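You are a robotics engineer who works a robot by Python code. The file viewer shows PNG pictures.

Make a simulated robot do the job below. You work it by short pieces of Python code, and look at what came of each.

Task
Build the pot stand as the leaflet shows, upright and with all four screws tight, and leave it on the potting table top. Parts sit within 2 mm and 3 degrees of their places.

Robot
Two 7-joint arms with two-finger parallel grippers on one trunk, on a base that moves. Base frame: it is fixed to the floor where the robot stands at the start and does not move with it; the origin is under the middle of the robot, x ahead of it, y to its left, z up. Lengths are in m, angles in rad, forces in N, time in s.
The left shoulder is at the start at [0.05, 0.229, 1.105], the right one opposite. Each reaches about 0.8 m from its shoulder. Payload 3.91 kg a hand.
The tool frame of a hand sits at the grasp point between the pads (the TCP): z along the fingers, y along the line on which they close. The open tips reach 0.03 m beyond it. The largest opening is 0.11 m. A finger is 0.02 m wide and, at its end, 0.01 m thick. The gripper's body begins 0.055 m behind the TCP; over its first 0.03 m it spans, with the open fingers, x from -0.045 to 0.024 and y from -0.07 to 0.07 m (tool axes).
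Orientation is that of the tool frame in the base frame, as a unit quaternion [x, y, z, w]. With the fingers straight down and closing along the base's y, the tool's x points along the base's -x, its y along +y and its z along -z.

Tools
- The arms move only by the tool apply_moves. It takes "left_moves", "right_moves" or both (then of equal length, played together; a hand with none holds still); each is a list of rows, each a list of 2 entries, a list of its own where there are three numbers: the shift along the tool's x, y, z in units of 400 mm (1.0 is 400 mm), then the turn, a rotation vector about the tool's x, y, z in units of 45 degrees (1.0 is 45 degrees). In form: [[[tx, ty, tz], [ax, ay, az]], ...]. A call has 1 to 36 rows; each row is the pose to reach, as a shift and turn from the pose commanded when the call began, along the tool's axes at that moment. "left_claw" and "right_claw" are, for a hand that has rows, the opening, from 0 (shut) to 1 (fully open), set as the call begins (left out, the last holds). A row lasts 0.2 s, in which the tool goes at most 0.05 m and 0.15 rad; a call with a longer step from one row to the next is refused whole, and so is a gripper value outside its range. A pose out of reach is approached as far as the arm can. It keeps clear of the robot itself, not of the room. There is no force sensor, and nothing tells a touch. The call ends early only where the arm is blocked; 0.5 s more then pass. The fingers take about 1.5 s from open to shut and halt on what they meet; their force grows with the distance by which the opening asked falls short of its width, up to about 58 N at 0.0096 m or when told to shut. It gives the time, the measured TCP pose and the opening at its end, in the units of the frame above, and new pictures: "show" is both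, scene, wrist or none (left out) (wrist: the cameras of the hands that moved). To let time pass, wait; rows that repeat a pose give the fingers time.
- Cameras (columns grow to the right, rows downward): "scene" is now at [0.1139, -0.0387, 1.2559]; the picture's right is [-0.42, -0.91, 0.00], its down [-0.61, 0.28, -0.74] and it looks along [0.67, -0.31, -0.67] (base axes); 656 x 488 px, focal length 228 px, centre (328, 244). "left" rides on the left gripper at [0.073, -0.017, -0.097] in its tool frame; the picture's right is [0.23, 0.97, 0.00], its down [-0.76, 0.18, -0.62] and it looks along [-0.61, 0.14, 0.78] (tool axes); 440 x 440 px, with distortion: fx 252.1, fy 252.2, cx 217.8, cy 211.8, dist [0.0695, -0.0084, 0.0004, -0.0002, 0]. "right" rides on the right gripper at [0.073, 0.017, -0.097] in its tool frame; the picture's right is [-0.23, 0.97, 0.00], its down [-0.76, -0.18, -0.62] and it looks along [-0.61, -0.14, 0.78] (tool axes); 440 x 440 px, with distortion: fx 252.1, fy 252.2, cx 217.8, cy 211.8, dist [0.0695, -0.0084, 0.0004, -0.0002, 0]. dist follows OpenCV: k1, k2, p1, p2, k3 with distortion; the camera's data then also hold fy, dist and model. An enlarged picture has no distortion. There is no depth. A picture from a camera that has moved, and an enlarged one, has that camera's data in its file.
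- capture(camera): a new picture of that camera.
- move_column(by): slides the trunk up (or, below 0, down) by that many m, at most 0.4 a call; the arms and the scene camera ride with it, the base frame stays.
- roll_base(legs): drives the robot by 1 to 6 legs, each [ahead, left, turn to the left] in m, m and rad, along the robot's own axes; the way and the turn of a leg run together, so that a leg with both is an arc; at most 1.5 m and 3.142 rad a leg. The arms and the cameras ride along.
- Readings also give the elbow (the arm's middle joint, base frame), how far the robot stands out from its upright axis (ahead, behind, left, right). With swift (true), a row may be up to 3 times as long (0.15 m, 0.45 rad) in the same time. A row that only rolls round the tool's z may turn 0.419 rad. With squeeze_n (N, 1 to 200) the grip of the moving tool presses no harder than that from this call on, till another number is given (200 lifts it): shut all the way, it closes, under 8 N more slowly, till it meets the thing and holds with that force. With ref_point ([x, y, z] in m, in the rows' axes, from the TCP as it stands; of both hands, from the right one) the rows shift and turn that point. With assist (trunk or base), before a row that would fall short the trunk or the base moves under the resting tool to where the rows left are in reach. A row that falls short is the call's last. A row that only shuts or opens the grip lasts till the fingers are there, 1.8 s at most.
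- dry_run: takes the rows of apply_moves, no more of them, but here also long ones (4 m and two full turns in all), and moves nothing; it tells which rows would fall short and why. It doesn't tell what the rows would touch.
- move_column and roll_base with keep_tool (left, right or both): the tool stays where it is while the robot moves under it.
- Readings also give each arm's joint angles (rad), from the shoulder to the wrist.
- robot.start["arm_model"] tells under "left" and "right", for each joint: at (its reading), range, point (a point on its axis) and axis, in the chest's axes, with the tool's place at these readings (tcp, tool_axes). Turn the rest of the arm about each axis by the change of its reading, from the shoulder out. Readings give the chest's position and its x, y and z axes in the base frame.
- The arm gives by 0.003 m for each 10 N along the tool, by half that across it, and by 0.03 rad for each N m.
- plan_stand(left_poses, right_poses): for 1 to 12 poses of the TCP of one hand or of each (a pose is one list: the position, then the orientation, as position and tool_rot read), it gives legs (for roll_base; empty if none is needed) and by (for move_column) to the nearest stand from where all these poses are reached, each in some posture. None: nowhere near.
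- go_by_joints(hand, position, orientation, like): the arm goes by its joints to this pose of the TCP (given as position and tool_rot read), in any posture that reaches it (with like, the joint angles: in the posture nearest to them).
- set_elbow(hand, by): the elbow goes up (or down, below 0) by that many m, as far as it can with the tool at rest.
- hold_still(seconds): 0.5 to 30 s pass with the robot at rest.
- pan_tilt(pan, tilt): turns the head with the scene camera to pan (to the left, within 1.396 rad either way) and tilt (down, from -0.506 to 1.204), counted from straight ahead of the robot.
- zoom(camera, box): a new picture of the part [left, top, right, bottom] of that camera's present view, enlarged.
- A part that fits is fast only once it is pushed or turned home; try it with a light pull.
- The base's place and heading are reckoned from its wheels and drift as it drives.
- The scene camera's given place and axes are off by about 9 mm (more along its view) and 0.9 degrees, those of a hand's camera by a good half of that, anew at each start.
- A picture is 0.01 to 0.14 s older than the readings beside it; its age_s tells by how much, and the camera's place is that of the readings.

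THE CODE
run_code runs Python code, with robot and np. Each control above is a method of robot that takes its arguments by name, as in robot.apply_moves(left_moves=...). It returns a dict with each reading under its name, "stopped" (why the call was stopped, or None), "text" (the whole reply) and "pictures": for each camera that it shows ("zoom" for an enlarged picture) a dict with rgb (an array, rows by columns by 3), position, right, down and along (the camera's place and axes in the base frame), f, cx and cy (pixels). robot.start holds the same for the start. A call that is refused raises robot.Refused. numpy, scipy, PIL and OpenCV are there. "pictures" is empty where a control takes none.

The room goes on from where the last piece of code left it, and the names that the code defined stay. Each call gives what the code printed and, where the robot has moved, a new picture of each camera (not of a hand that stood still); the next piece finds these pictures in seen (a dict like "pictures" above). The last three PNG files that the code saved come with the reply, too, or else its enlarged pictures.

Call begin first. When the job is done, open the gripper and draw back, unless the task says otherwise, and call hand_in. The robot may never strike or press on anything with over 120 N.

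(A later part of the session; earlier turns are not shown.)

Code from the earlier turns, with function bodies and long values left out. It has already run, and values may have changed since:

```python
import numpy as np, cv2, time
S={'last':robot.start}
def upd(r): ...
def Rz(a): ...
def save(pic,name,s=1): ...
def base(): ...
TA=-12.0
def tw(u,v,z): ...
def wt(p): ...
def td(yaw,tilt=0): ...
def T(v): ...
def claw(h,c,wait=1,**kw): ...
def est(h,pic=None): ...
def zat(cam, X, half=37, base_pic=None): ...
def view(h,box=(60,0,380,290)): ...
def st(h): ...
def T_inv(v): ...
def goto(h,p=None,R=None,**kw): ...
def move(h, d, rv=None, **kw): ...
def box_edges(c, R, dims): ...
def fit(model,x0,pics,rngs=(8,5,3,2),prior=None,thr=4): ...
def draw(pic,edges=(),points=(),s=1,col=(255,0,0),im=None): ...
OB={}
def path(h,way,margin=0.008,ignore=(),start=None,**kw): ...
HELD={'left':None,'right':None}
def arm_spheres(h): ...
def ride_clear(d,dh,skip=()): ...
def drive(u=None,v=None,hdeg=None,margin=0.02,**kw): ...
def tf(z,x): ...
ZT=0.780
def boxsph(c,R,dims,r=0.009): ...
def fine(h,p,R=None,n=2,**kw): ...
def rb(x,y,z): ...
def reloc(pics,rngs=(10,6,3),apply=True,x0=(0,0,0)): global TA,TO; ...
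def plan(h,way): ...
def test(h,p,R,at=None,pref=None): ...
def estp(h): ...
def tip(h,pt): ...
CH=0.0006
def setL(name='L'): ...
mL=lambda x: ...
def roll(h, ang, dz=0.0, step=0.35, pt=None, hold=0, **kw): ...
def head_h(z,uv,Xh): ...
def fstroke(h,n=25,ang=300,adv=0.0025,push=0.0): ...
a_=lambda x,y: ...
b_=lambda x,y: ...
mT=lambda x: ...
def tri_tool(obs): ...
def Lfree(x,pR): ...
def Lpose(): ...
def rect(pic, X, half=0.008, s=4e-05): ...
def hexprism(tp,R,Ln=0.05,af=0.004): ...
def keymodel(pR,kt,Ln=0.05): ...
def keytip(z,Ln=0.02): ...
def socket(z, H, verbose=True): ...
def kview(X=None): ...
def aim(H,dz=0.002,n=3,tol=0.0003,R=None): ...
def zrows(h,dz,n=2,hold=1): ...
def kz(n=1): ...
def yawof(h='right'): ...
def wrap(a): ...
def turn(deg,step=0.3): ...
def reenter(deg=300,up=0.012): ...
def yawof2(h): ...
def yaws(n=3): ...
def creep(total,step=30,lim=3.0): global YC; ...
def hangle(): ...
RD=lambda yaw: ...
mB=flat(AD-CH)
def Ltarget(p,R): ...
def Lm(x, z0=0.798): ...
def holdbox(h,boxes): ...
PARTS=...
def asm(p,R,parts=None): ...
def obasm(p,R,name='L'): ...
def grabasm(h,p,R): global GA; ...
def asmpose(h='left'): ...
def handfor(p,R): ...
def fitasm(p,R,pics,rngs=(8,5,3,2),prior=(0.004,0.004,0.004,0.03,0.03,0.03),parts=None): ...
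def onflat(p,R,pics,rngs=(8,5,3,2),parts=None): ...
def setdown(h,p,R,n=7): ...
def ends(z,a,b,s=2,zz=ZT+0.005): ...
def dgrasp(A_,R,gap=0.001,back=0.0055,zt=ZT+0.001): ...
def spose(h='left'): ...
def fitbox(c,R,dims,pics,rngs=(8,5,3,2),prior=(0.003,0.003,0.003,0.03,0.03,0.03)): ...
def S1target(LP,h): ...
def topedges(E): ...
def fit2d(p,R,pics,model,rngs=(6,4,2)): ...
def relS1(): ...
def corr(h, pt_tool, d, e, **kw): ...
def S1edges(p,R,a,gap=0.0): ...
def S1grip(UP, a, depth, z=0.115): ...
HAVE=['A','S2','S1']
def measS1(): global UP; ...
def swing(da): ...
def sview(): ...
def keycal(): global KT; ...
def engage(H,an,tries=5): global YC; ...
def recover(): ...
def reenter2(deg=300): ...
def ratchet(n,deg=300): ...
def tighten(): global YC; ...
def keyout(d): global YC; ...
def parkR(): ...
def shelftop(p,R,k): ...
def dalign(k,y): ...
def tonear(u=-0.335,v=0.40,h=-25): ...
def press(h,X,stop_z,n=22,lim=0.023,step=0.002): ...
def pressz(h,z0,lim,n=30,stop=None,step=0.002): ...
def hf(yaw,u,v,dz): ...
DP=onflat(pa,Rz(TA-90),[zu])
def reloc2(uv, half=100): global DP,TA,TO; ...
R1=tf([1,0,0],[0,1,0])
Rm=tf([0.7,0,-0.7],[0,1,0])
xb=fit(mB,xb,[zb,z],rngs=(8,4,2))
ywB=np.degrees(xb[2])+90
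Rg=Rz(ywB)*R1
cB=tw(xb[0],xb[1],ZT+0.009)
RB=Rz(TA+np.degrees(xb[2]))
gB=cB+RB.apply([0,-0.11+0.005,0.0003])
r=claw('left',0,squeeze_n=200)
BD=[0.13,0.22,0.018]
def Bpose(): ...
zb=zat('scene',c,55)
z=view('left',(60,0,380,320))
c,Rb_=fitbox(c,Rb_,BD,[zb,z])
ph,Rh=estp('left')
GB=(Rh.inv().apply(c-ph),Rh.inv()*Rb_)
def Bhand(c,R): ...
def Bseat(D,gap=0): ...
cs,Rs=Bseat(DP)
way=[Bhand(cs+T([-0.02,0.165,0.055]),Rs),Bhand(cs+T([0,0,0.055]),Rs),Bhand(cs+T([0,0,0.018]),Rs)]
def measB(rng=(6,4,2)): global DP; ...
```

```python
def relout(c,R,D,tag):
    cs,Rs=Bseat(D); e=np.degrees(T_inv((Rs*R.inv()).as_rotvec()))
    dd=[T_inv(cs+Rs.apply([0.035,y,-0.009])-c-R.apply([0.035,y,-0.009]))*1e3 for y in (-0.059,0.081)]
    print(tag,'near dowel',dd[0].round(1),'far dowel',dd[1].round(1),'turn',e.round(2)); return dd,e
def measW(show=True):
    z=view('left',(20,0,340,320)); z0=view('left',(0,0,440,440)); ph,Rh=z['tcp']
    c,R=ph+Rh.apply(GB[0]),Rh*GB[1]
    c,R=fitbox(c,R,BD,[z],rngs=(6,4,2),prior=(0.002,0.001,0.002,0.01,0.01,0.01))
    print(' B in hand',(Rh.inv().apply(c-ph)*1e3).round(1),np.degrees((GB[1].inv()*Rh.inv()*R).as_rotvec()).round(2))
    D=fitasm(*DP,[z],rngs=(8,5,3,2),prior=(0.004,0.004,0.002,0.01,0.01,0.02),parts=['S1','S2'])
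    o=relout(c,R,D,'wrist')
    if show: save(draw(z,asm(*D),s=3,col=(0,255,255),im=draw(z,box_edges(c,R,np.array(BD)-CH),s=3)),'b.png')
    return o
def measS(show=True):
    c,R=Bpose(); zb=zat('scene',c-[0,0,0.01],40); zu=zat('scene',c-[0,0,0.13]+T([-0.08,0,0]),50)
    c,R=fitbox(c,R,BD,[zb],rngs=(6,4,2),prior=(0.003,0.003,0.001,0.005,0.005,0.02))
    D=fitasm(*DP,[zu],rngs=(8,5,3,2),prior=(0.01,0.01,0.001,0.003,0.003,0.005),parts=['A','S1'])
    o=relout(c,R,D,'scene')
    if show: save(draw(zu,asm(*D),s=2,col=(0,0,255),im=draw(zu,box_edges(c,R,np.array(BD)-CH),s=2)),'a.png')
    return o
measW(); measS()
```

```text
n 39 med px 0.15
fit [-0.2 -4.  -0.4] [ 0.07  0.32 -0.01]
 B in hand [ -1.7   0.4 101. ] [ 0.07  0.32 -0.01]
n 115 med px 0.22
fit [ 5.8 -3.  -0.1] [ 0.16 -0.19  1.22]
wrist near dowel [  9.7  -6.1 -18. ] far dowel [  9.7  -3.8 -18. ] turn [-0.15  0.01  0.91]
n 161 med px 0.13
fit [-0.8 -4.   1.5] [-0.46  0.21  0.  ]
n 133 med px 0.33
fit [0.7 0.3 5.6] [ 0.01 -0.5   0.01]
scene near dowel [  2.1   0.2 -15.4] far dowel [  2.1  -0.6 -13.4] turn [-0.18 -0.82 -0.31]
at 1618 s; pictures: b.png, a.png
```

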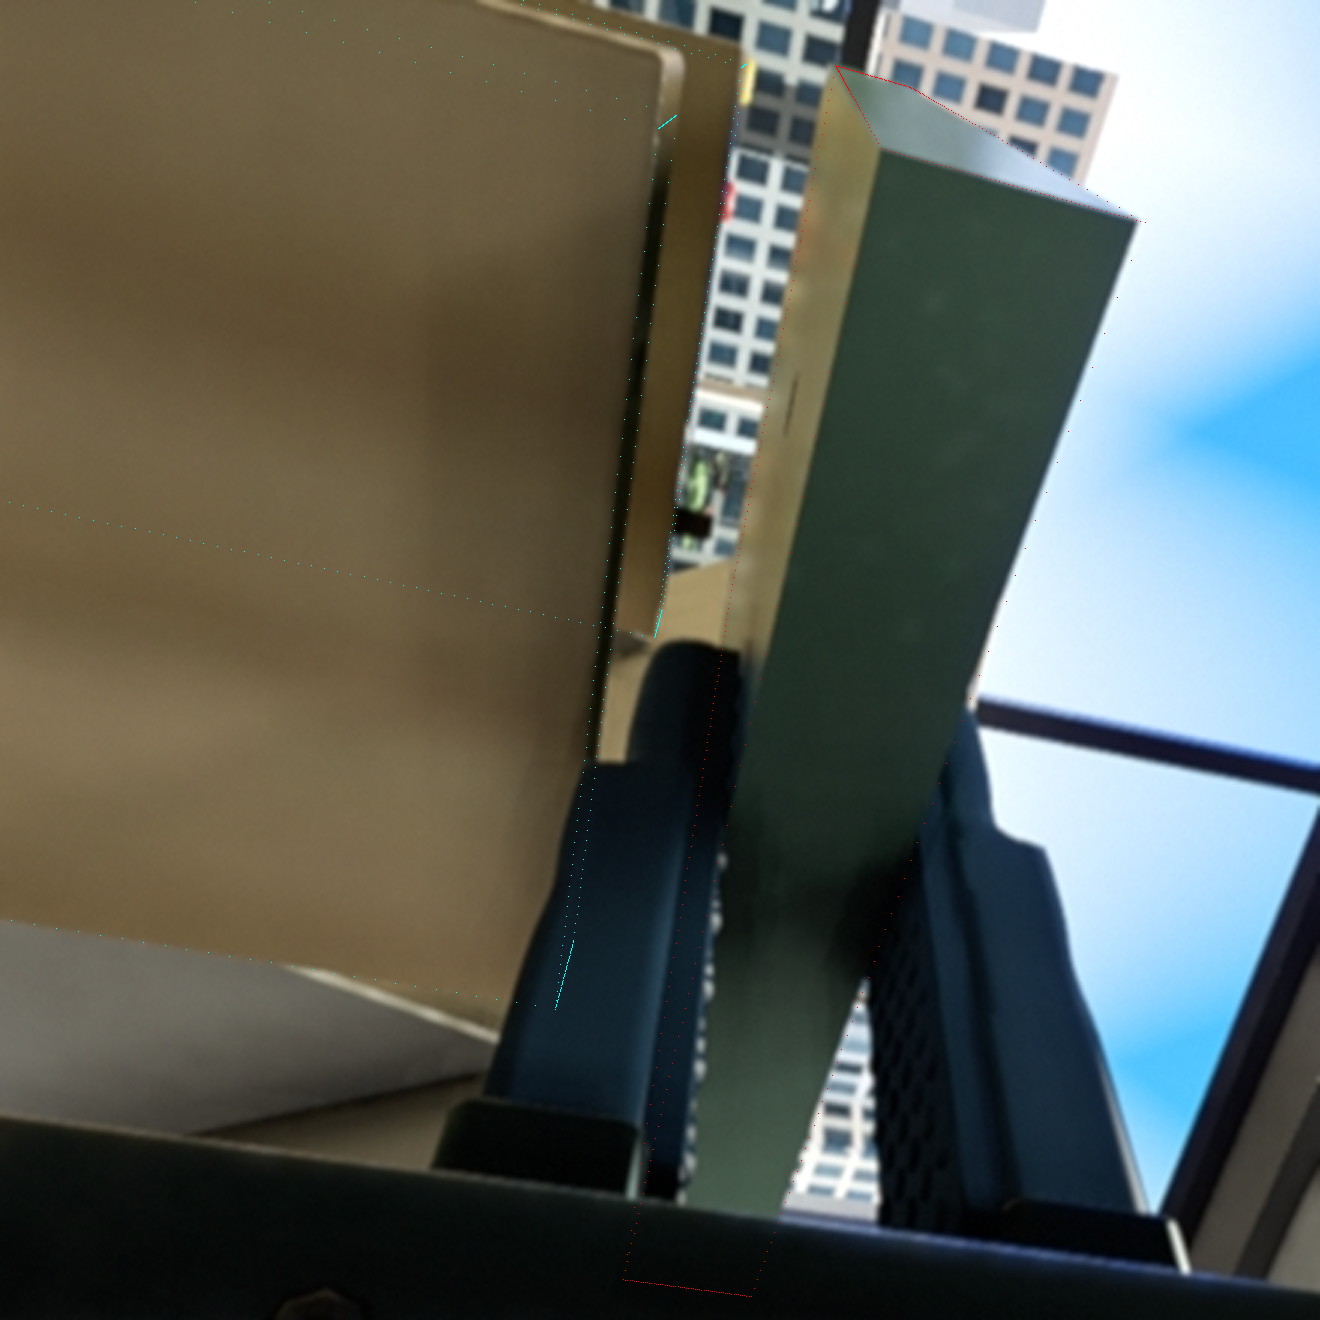

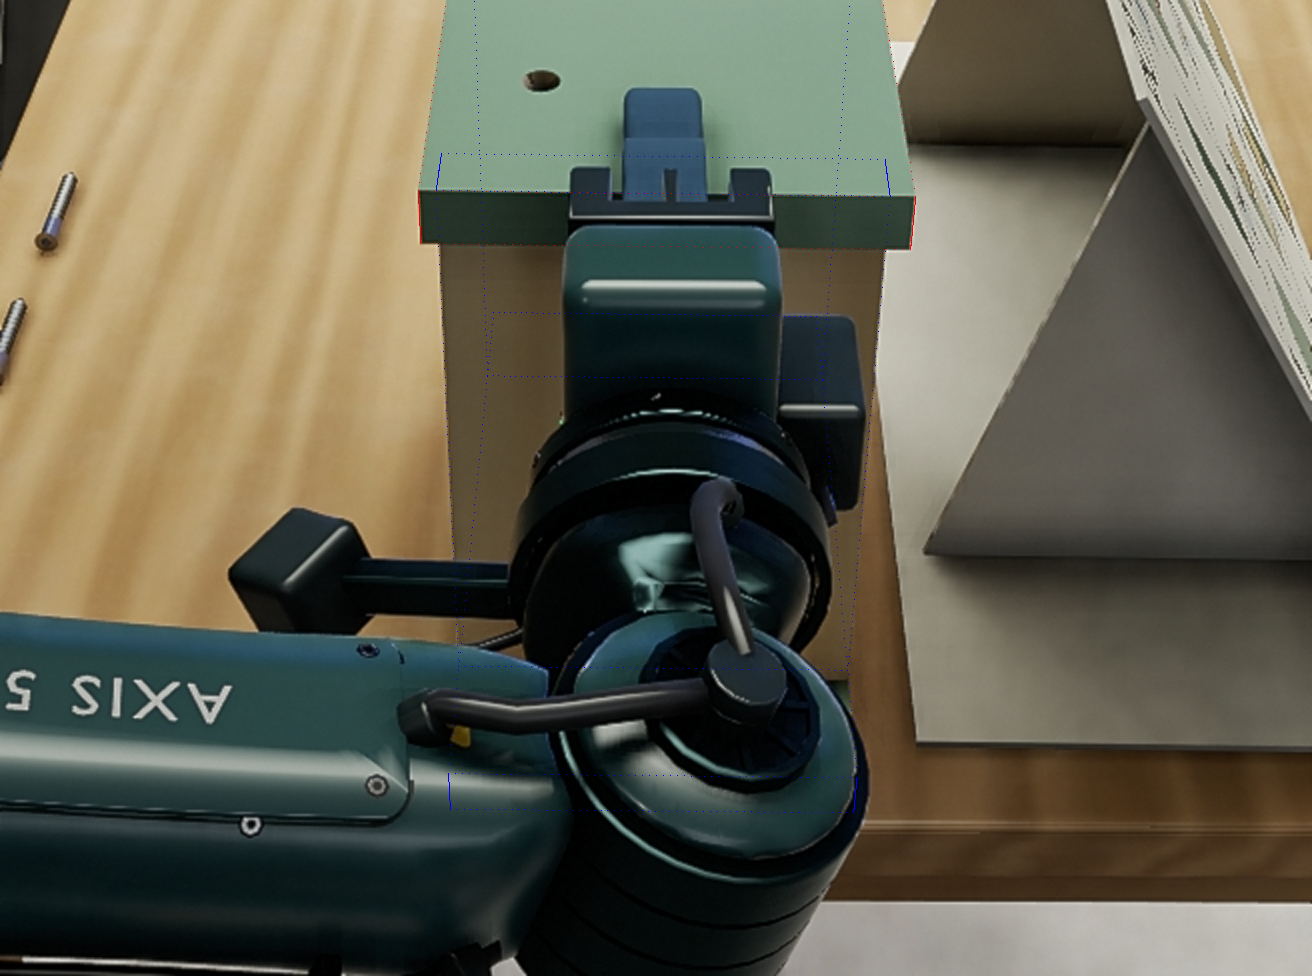

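```python
move('left',[0,0,0.015],vmax=0.015,quiet=True,hold=1)
p0,R0=est('left')
for at in ((-0.57,0.22,0,1.205),(-0.55,0.20,0,1.205),(-0.55,0.15,0,1.205)):
    print(at,test('left',p0,R0,at=at,pref=S['last']['left_joint angles']), ride_clear(tw(at[0],at[1],0)-base()[0],0,('left',)))
st('right')
```

```text
(-0.57, 0.22, 0, 1.205) (array([ 1.35,  0.77, -1.85,  1.94, -0.43, -1.27,  0.35]), 'err 0.000', 'm 0.58', {'L': (0.026, 'finger')}) {}
(-0.55, 0.2, 0, 1.205) (array([ 1.34,  0.86, -1.87,  2.02, -0.46, -1.28,  0.36]), 'err 0.000', 'm 0.49', {'L': (0.026, 'finger')}) {}
(-0.55, 0.15, 0, 1.205) (array([ 1.34,  1.  , -1.87,  2.03, -0.52, -1.15,  0.41]), 'err 0.000', 'm 0.49', {'L': (0.026, 'finger')}) {}
right uvz [-0.3277  0.0826  1.2173] z [ 0.006  0.003 -1.   ] y [0.343 0.939 0.005] w 0.0207 q [ 2.56  1.41 -1.85  2.22 -0.99  2.01 -1.86] elb [-0.5  -0.12  1.27]
at 1618 s; pictures: scene, left
```

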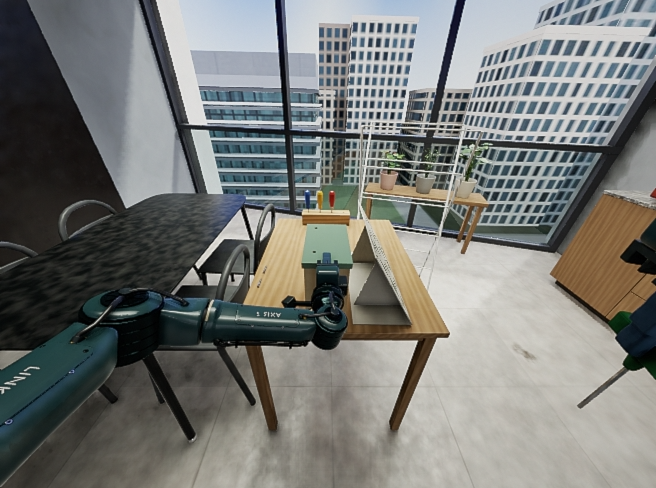

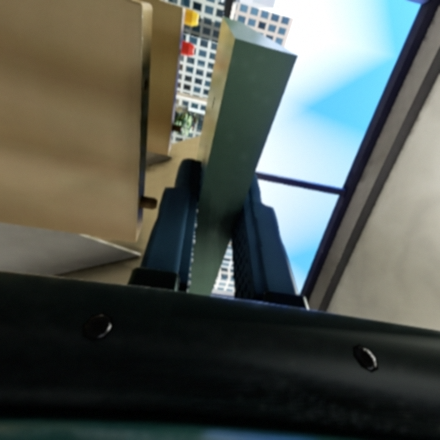

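```python
drive(-0.56,0.21,keep_tool='left')
upd(robot.pan_tilt(pan=0.33,tilt=0.58)); st('left')
c,R=Bpose(); zu=zat('scene',c-[0,0,0.11]+T([-0.01,0,0]),62)
save(draw(zu,asm(*DP),s=2,col=(0,0,255),im=draw(zu,box_edges(c,R,np.array(BD)-CH),s=2)),'a.png')
```

```text
base [-0.5629  0.2126  0.    ] -0.26 None
left uvz [0.0063 0.3912 1.0388] z [ 1.     0.006 -0.005] y [ 0.005 -0.003  1.   ] w 0.0176 q [ 1.35  0.79 -1.89  1.96 -0.45 -1.29  0.38] elb [-0.29  0.65  1.16]
at 1624 s; pictures: scene, right, left, a.png
```

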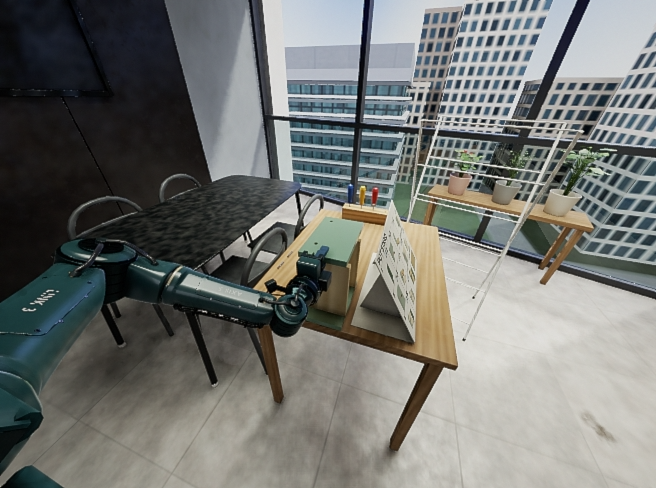

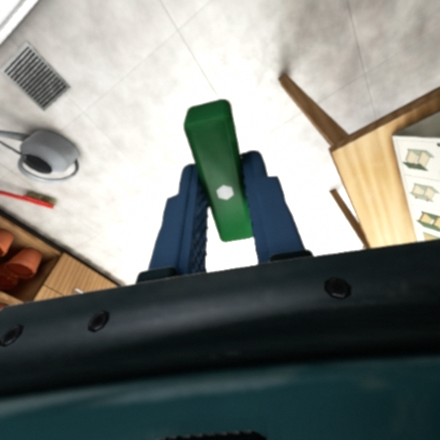

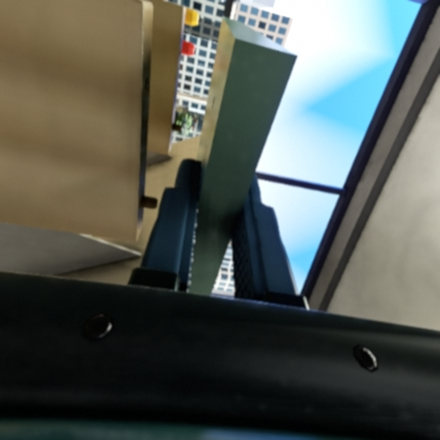

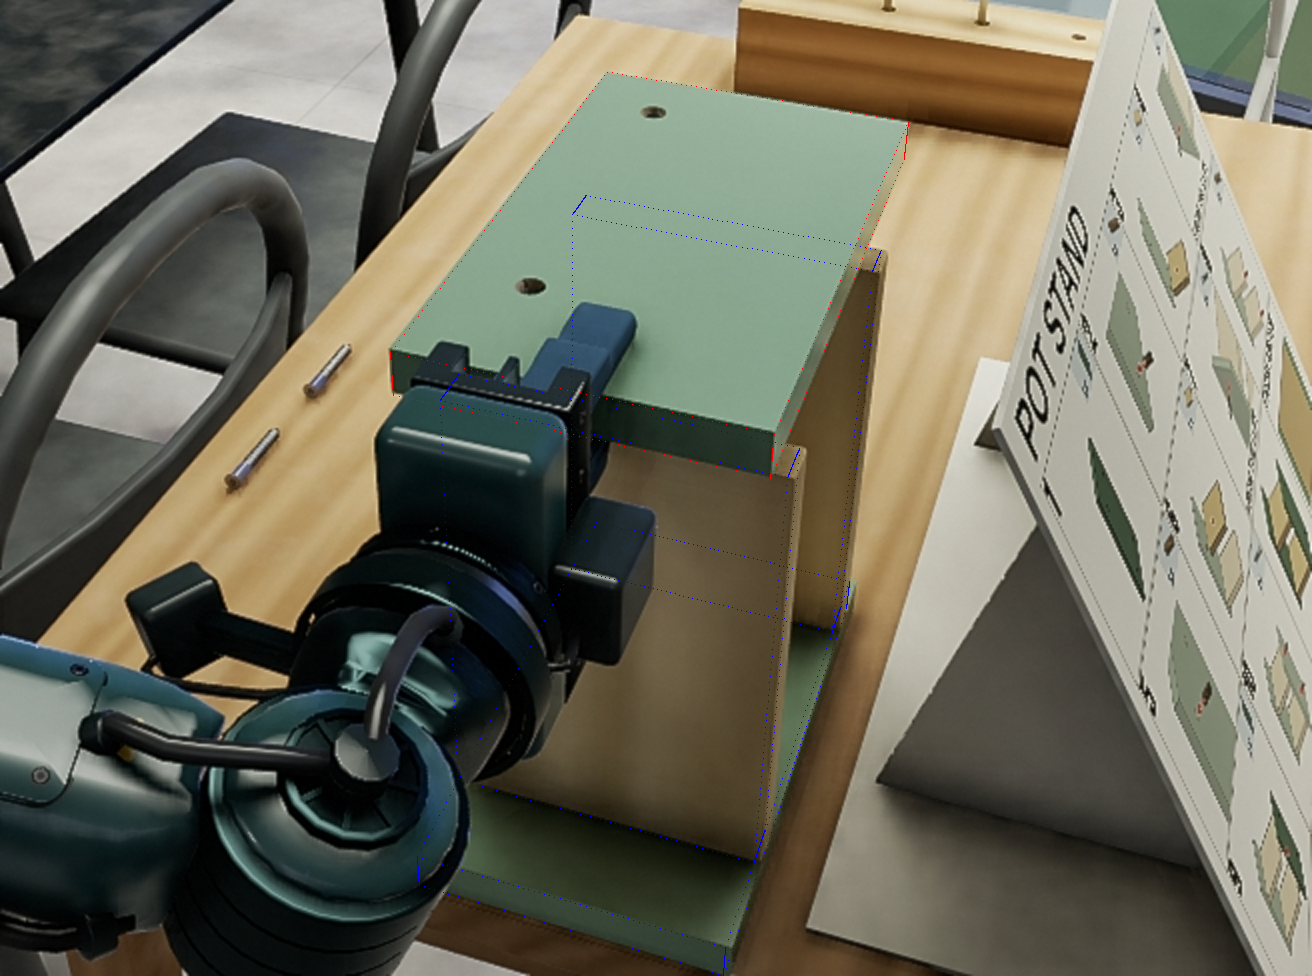

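```python
def hidden(o,P,boxes,sph=None):
    # True where the sight line from o to P passes through a box or sphere
    hid=np.zeros(len(P),bool)
    for c,R,d in boxes:
        oo=R.inv().apply(o-c);D=R.inv().apply(P-o);h=np.array(d)/2-0.0012
        with np.errstate(divide='ignore',invalid='ignore'):
            t1=(-h-oo)/D;t2=(h-oo)/D
        tn=np.minimum(t1,t2).max(1);tx=np.maximum(t1,t2).min(1)
        hid|=(tn<tx)&(tn<0.999)&(tx>0)
    if sph is not None:
        C,rad=sph;D=P-o;L=np.linalg.norm(D,axis=1);D=D/L[:,None]
        t=np.clip((C-o)@D.T,0,L[None,:]);dist=np.linalg.norm(o+t[:,:,None]*D[None]-C[:,None],axis=2)
        hid|=(dist<rad[:,None]).any(0)
    return hid
def visparts(E,o,boxes,sph=None,n=24):
    out=[]
    for i,e in enumerate(E):
        v=o-(e[0]+e[1])/2
        if max(v@e[2],v@e[3])<0: continue
        t=np.linspace(0,1,n+1);ok=~hidden(o,e[0]+np.outer(t,e[1]-e[0]),boxes,sph);k=0
        while k<=n:
            if ok[k]:
                j=k
                while j<n and ok[j+1]: j+=1
                if j-k>=3: out.append((i,t[k],t[j]))
                k=j+1
            else: k+=1
    return out
def cutE(E,V): return [(E[i][0]+(E[i][1]-E[i][0])*a,E[i][0]+(E[i][1]-E[i][0])*b,E[i][2],E[i][3]) for i,a,b in V]
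def asmboxes(D,parts=None): return [(D[0]+D[1].apply(PARTS[k][0]),D[1],PARTS[k][1]) for k in (parts or HAVE)]
def handsph(h):
    keep=HELD[h]; HELD[h]=np.zeros((0,4))
    try: P,rad=arm_spheres(h)
    finally: HELD[h]=keep
    return P,rad+0.003
def measS(show=True,rng=(9,6,3,2)):
    global DP
    c,R=Bpose(); zu=zat('scene',c-[0,0,0.11]+T([-0.01,0,0]),62); zb=zat('scene',c-[0,0,0.03],40)
    o=zu['position'];boxes=asmboxes(DP)+[(c,R,BD)];sph=handsph('left')
    mBB=lambda c,R:box_edges(c,R,np.array(BD)-CH)
    VB=visparts(mBB(c,R),o,boxes,sph);VU=visparts(asm(*DP),o,boxes,sph)
    c,R=fit2d(c,R,[zu,zb],lambda p,R:cutE(mBB(p,R),VB),rngs=rng)
    D=fit2d(*DP,[zu,zb],lambda p,R:cutE(asm(p,R),VU),rngs=rng); DP=D
    dd,e=relout(c,R,D,'scene')
    if show: save(draw(zb,cutE(asm(*D),VU),s=2,col=(0,0,255),im=draw(zb,cutE(mBB(c,R),VB),s=2)),'a.png')
    return dd,e
dd,e=measS()
```

```text
n 273 med px 0.29
fit2d [ 0.4 -0.2] -0.06
n 273 med px 0.16
fit2d [ 0.9 -3. ] -0.11
scene near dowel [  0.5   0.  -32.1] far dowel [  0.5  -0.5 -32.4] turn [ 0.03  0.12 -0.2 ]
at 1624 s; pictures: a.png
```

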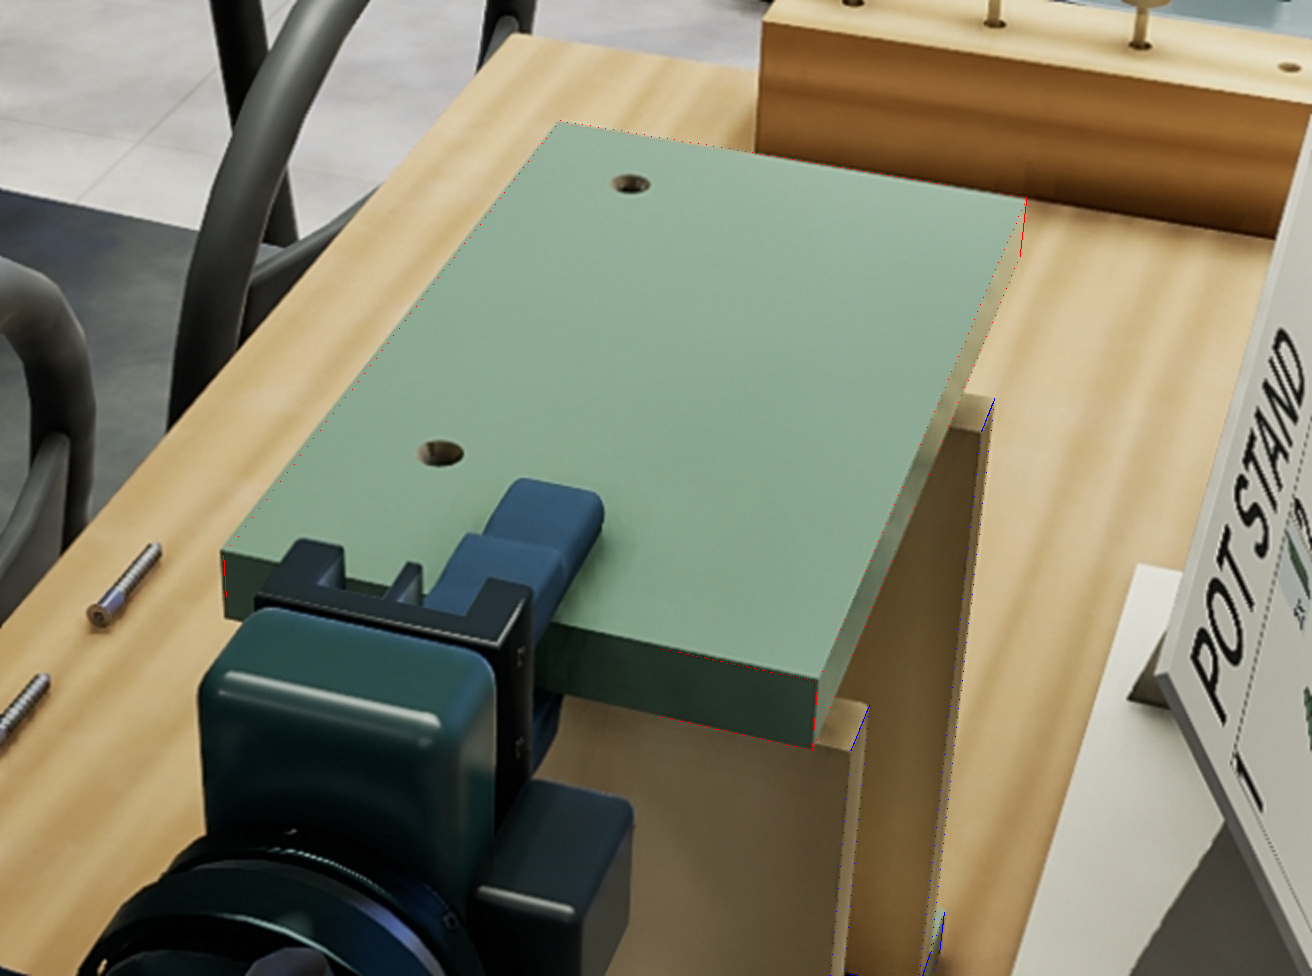

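```python
PBd=GB[0]+GB[1].apply([0.035,0.011,-0.009])   # midway between the two dowel holes, tool frame
corr('left',PBd,[0.0005,-0.0002,-0.019],[0,0,-0.15],vmax=0.01)
dd,e=measS()
```

```text
n 285 med px 0.31
fit2d [-0.9 -0.4] -0.03
n 298 med px 0.16
fit2d [0.1 0. ] -0.0
scene near dowel [  0.4   0.5 -12.9] far dowel [  0.4   0.  -13.1] turn [ 0.03  0.11 -0.18]
at 1625 s; pictures: scene, left, a.png
```

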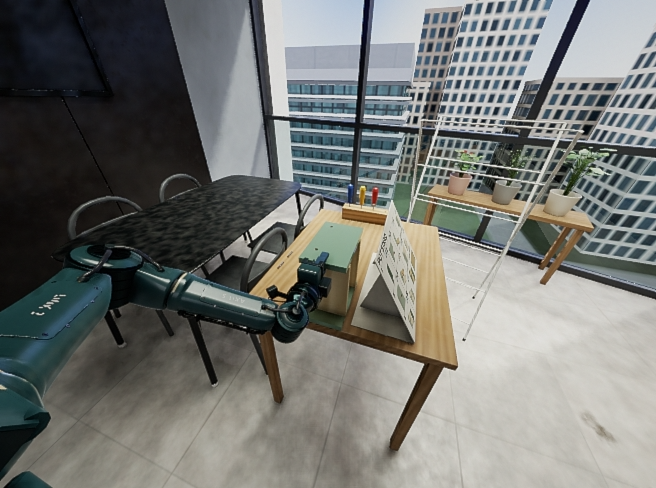

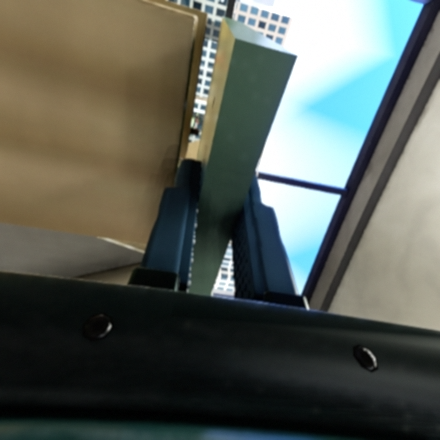

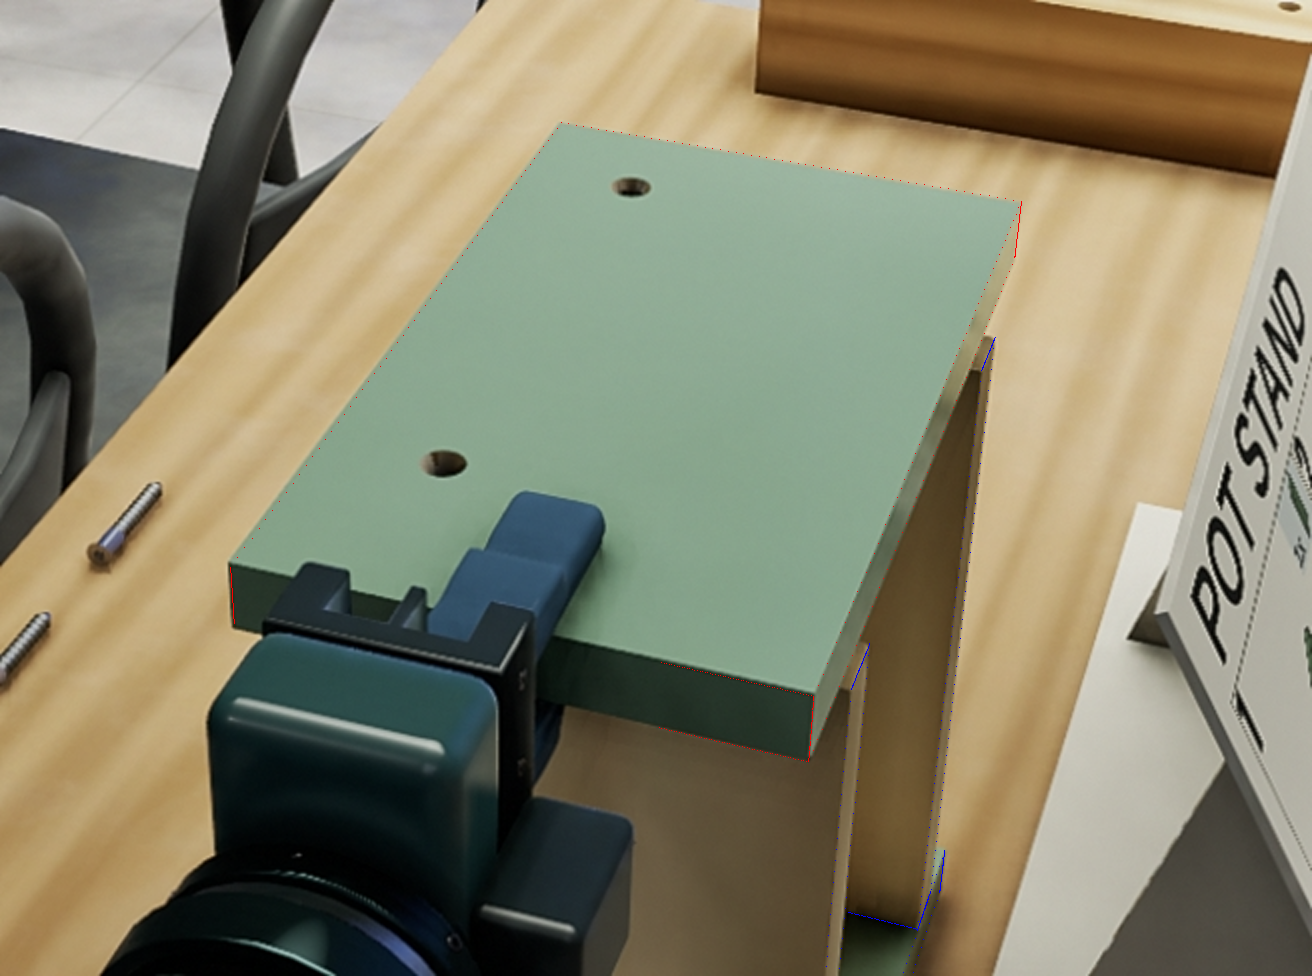

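```python
def gapview():
    z=view('left',(150,0,290,140)); return cv2.resize(np.clip((z['rgb']/255.)**0.7*280,0,255).astype(np.uint8),None,fx=1.5,fy=1.5,interpolation=cv2.INTER_CUBIC)
g0=gapview()
move('left',[0.0003,0.0002,0],quiet=True,hold=1,margin=-1)
def Bgap():
    c,R=Bpose(); return [round(float((c+R.apply([x,y,-0.009]))[2]-DP[0][2]-0.218)*1e3,1) for x,y in ((0.035,-0.059),(0.035,0.081),(-0.035,0.081))]
t0=tip('left',np.zeros(3))
for i in range(7):
    move('left',[0,0,-0.0015],quiet=True,hold=1,check=False,margin=-1); t=tip('left',np.zeros(3)); dev=T_inv(t-t0)+[0,0,0.0015*(i+1)]
    print(i,'dev',(dev*1e3).round(1),'gaps',Bgap(),S['last']['left_grip_width'])
    if dev[2]>0.0025: break
save(np.concatenate([g0,gapview()],1),'a.png')
```

```text
0 dev [-0.5  0.6 -0.4] gaps [11.4, 11.7, 11.6] 0.0176
1 dev [ 0.1  0.2 -1. ] gaps [9.3, 9.6, 9.5] 0.0176
2 dev [ 0.6 -0.1 -0.4] gaps [8.6, 9.1, 9.0] 0.0176
3 dev [-0.4 -0.4  0.4] gaps [7.8, 8.5, 8.4] 0.0176
4 dev [-0.2  0.3  0.6] gaps [6.9, 8.1, 7.9] 0.0176
5 dev [-0.7 -0.2  1.7] gaps [6.6, 8.3, 8.0] 0.0176
6 dev [-0.2  0.2  1.7] gaps [5.3, 7.5, 7.1] 0.0176
at 1630 s; pictures: scene, left, a.png
```

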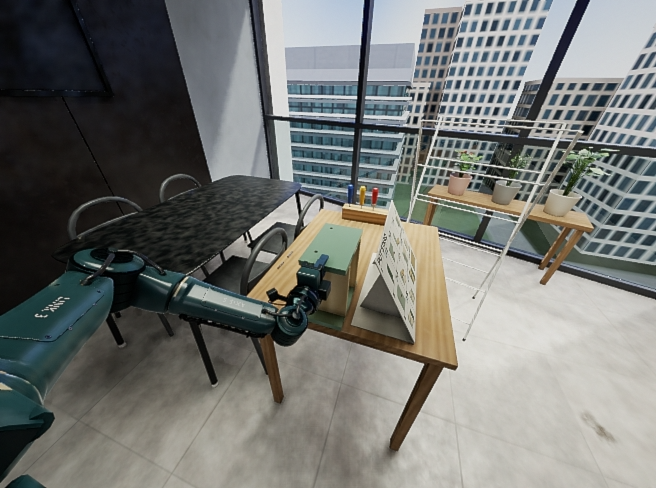

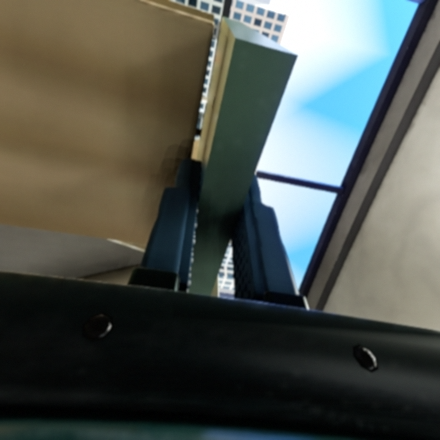

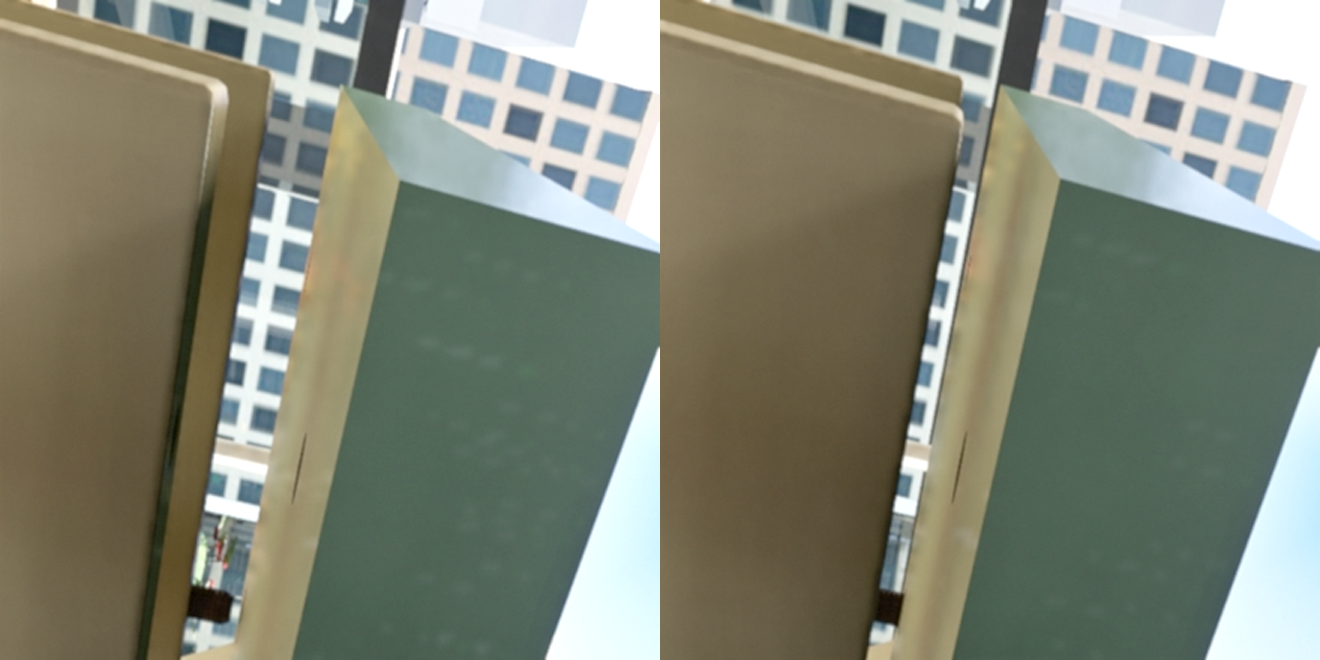

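```python
for i in range(4):
    move('left',[0,0,-0.0012],[0,np.radians(0.55),0],quiet=True,hold=1,check=False,margin=-1); t=tip('left',np.zeros(3)); dev=T_inv(t-t0)+[0,0,0.0105+0.0012*(i+1)]
    print(i,'dev',(dev*1e3).round(1),'gaps',Bgap(),S['last']['left_grip_width'])
    if dev[2]>0.005 or S['last']['left_grip_width']>0.0184: break
save(np.concatenate([g0,gapview()],1),'a.png')
```

```text
0 dev [-0.3  0.2  2.5] gaps [5.1, 7.2, 6.5] 0.0176
1 dev [0.8 0.1 4.1] gaps [5.4, 7.6, 7.0] 0.0176
2 dev [0.3 0.1 5. ] gaps [4.8, 6.2, 5.6] 0.0176
3 dev [ 0.5 -0.   6.5] gaps [5.3, 6.6, 5.7] 0.0176
at 1632 s; pictures: scene, a.png
```

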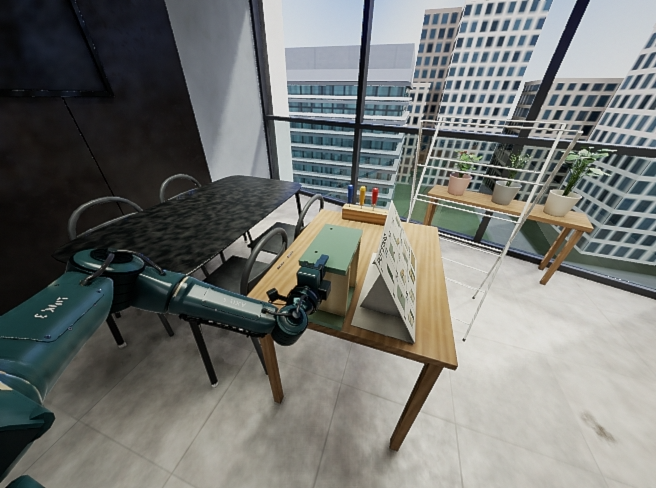

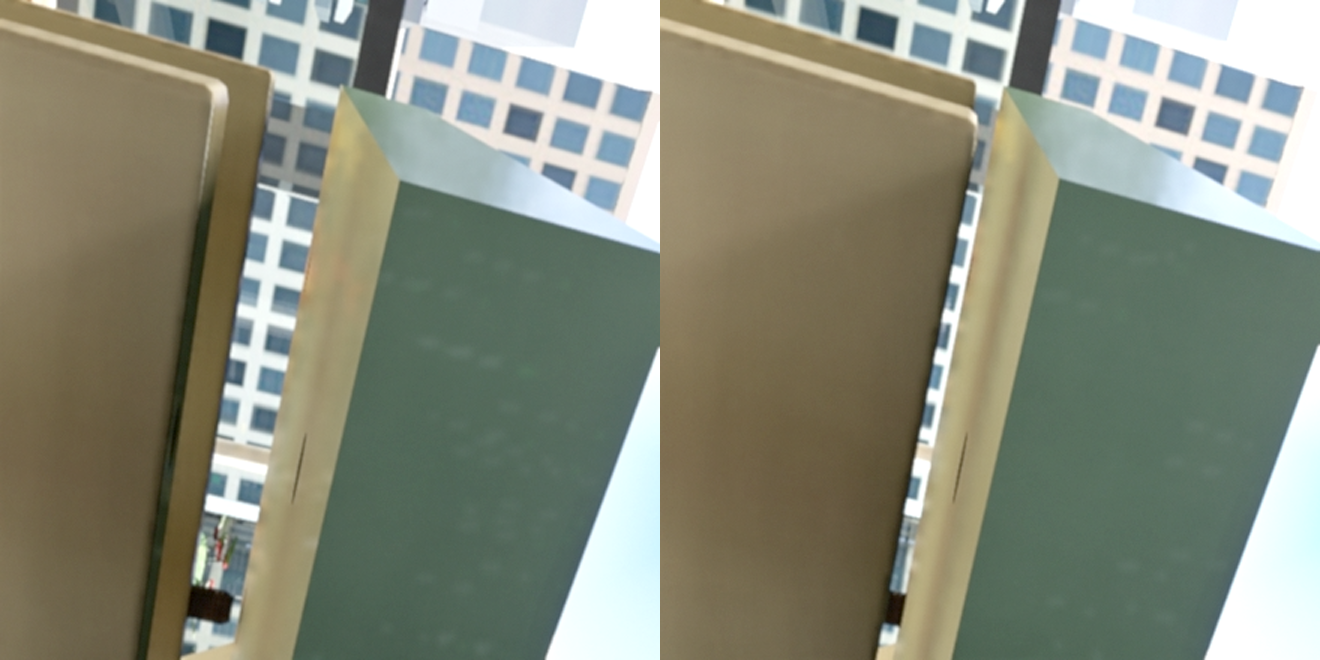

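```python
move('left',[0,0,0.006],[0,-np.radians(2.3),0],quiet=True,hold=1,check=False,margin=-1); print(Bgap())
claw('left',0.4,wait=2); HELD['left']=np.zeros((0,4))
move('left',[-0.06,0,0],vmax=0.015,quiet=True,hold=1,margin=-1)
save(gapview(),'b.png')
HAVE=['A','S2','S1','B']; obasm(DP[0]+[0,0,0.005],DP[1])
path('left',[(tw(-0.10,0.50,1.10),tf([0.8,0,-0.6],[0,1,0])),(tw(-0.12,0.58,1.14),td(-70,0))],vmax=0.04,claw=0)
zb=zat('scene',DP[0]+DP[1].apply([0.035,-0.081,0.2]),40); save(cv2.resize(zb['rgb'],None,fx=2,fy=2,interpolation=cv2.INTER_CUBIC),'a.png')
```

```text
[5.5, 6.5, 6.1]
clear {'L': (0.035, 'finger')}
left uvz [-0.119   0.5809  1.1396] z [-0.005 -0.003 -1.   ] y [ 0.939  0.345 -0.005] w 0.0 q [ 1.97  1.16 -1.72  1.7   1.76 -1.77 -0.67] elb [-0.38  0.72  1.27]
at 1638 s; pictures: scene, left, b.png, a.png
```

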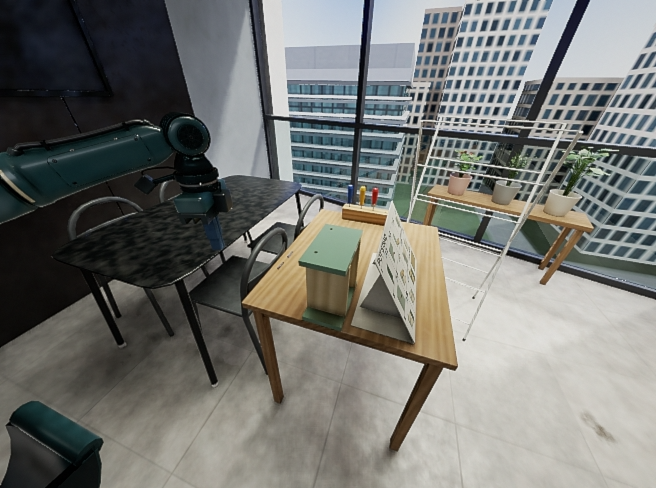

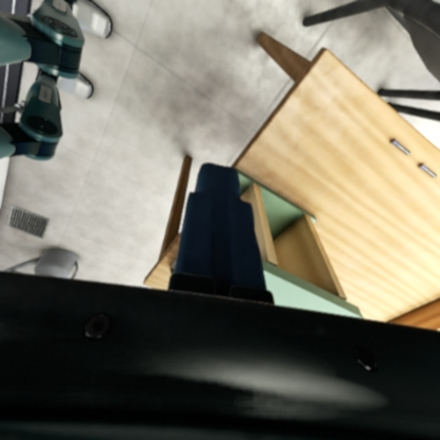

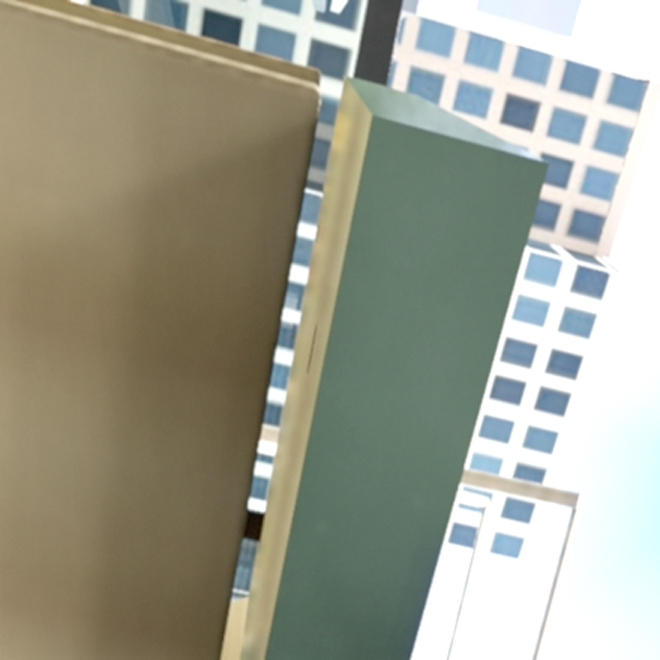

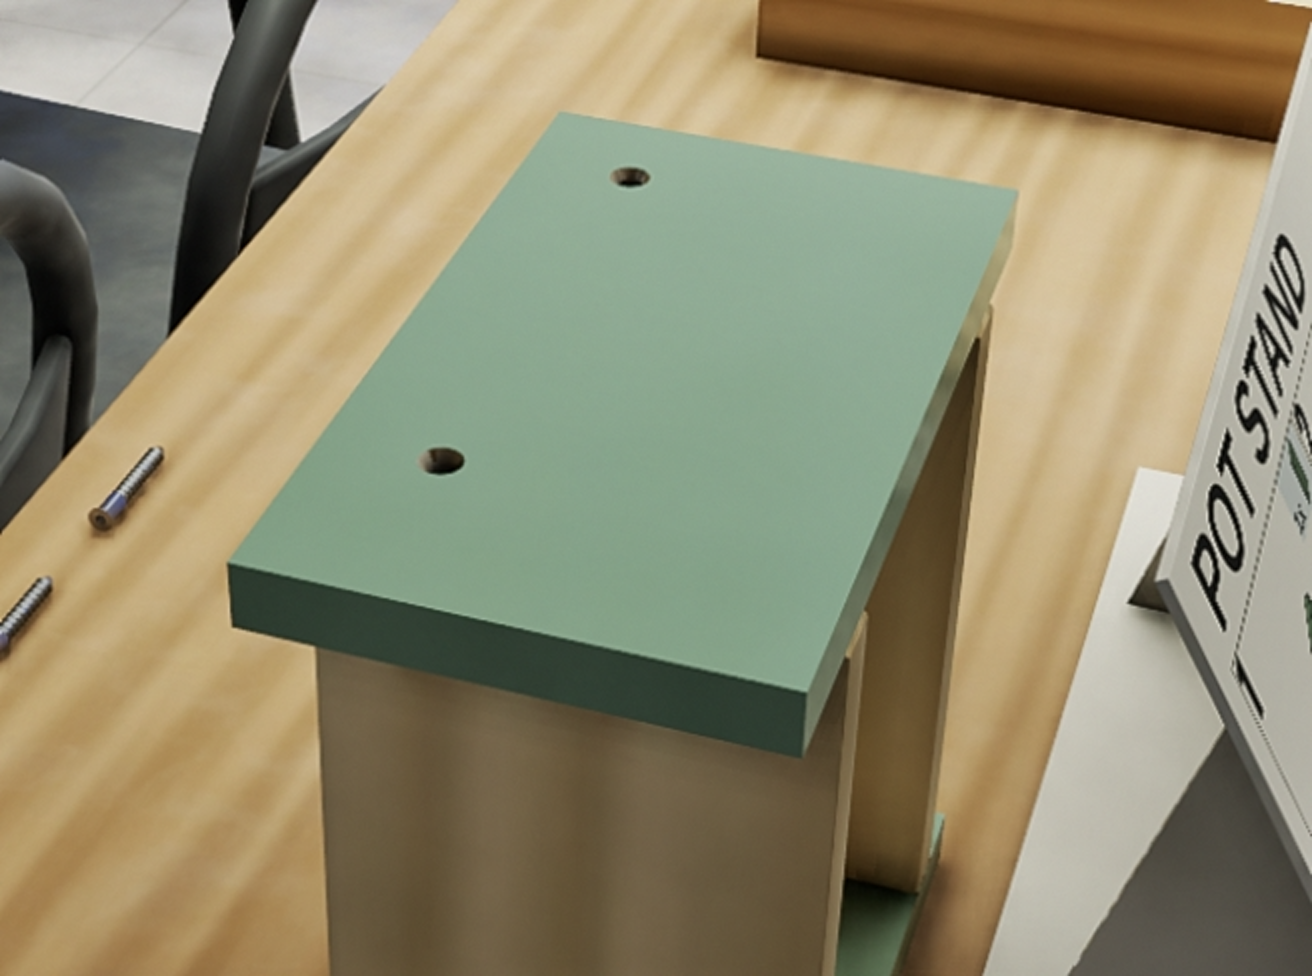

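```python
goto('left',rb(0.42,0.36,1.16),td(-70,0),vmax=0.04)
drive(-0.45,0.39); drive(hdeg=-25); drive(-0.345,0.40); upd(robot.pan_tilt(pan=0.45,tilt=0.85))
HAVE=['A','S2','S1']
def fitU(rngs=(20,12,6,3,2),parts=('A','S1','S2'),half=80,hands=('left','right'),extra=()):
    global DP
    zu=zat('scene',DP[0]+DP[1].apply([0.035,-0.1,0.12]),half); o=zu['position']
    sp=[handsph(h) for h in hands]; sph=(np.concatenate([s[0] for s in sp]),np.concatenate([s[1] for s in sp]))
    VU=visparts(asm(*DP,list(parts)),o,asmboxes(DP,['A','S1','S2','B']),sph)
    DP=fit2d(*DP,[zu],lambda p,R:cutE(asm(p,R,list(parts)),VU),rngs=rngs)
    return zu,draw(zu,cutE(asm(*DP,list(parts)),VU))
d0=wt(DP[0])
zu,im=fitU(); save(im,'b.png'); s=wt(DP[0])[:2]-np.array([0.1925,0.4275])
ims=reloc([zat('scene',tw(0.25,0.33,ZT),120)],rngs=(4,3,3),x0=(s[0],s[1],0)); save(ims[0],'a.png')
HAVE=['A','S2','S1','B']; obasm(DP[0]+[0,0,0.005],DP[1]); print(wt(DP[0]),wt(base()[0])); st('left')
```

```text
left uvz [-0.1414  0.5712  1.1595] z [ 0.001 -0.    -1.   ] y [0.939 0.345 0.   ] w 0.0 q [ 2.01  1.19 -1.68  1.78  1.8  -1.82 -0.6 ] elb [-0.39  0.72  1.27]
base [-0.4537  0.3871  0.    ] -0.03 None
base [-0.4495  0.3946  0.    ] -24.56 None
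base [-0.346   0.3929  0.    ] -24.73 None
n 61 med px 0.66
fit2d [-8.3 -4.1] -2.63
n 137 med px 0.3
table shift [-0.0064 -0.0142  0.0048]
[0.1942 0.4333 0.7798] [-0.3373  0.4088  0.    ]
left uvz [0.1953 0.56   1.1596] z [ 0.003  0.001 -1.   ] y [ 0.997 -0.079  0.003] w 0.0 q [ 2.01  1.19 -1.68  1.78  1.79 -1.82 -0.6 ] elb [0.03 0.8  1.27]
at 1646 s; pictures: scene, right, left, b.png, a.png
```

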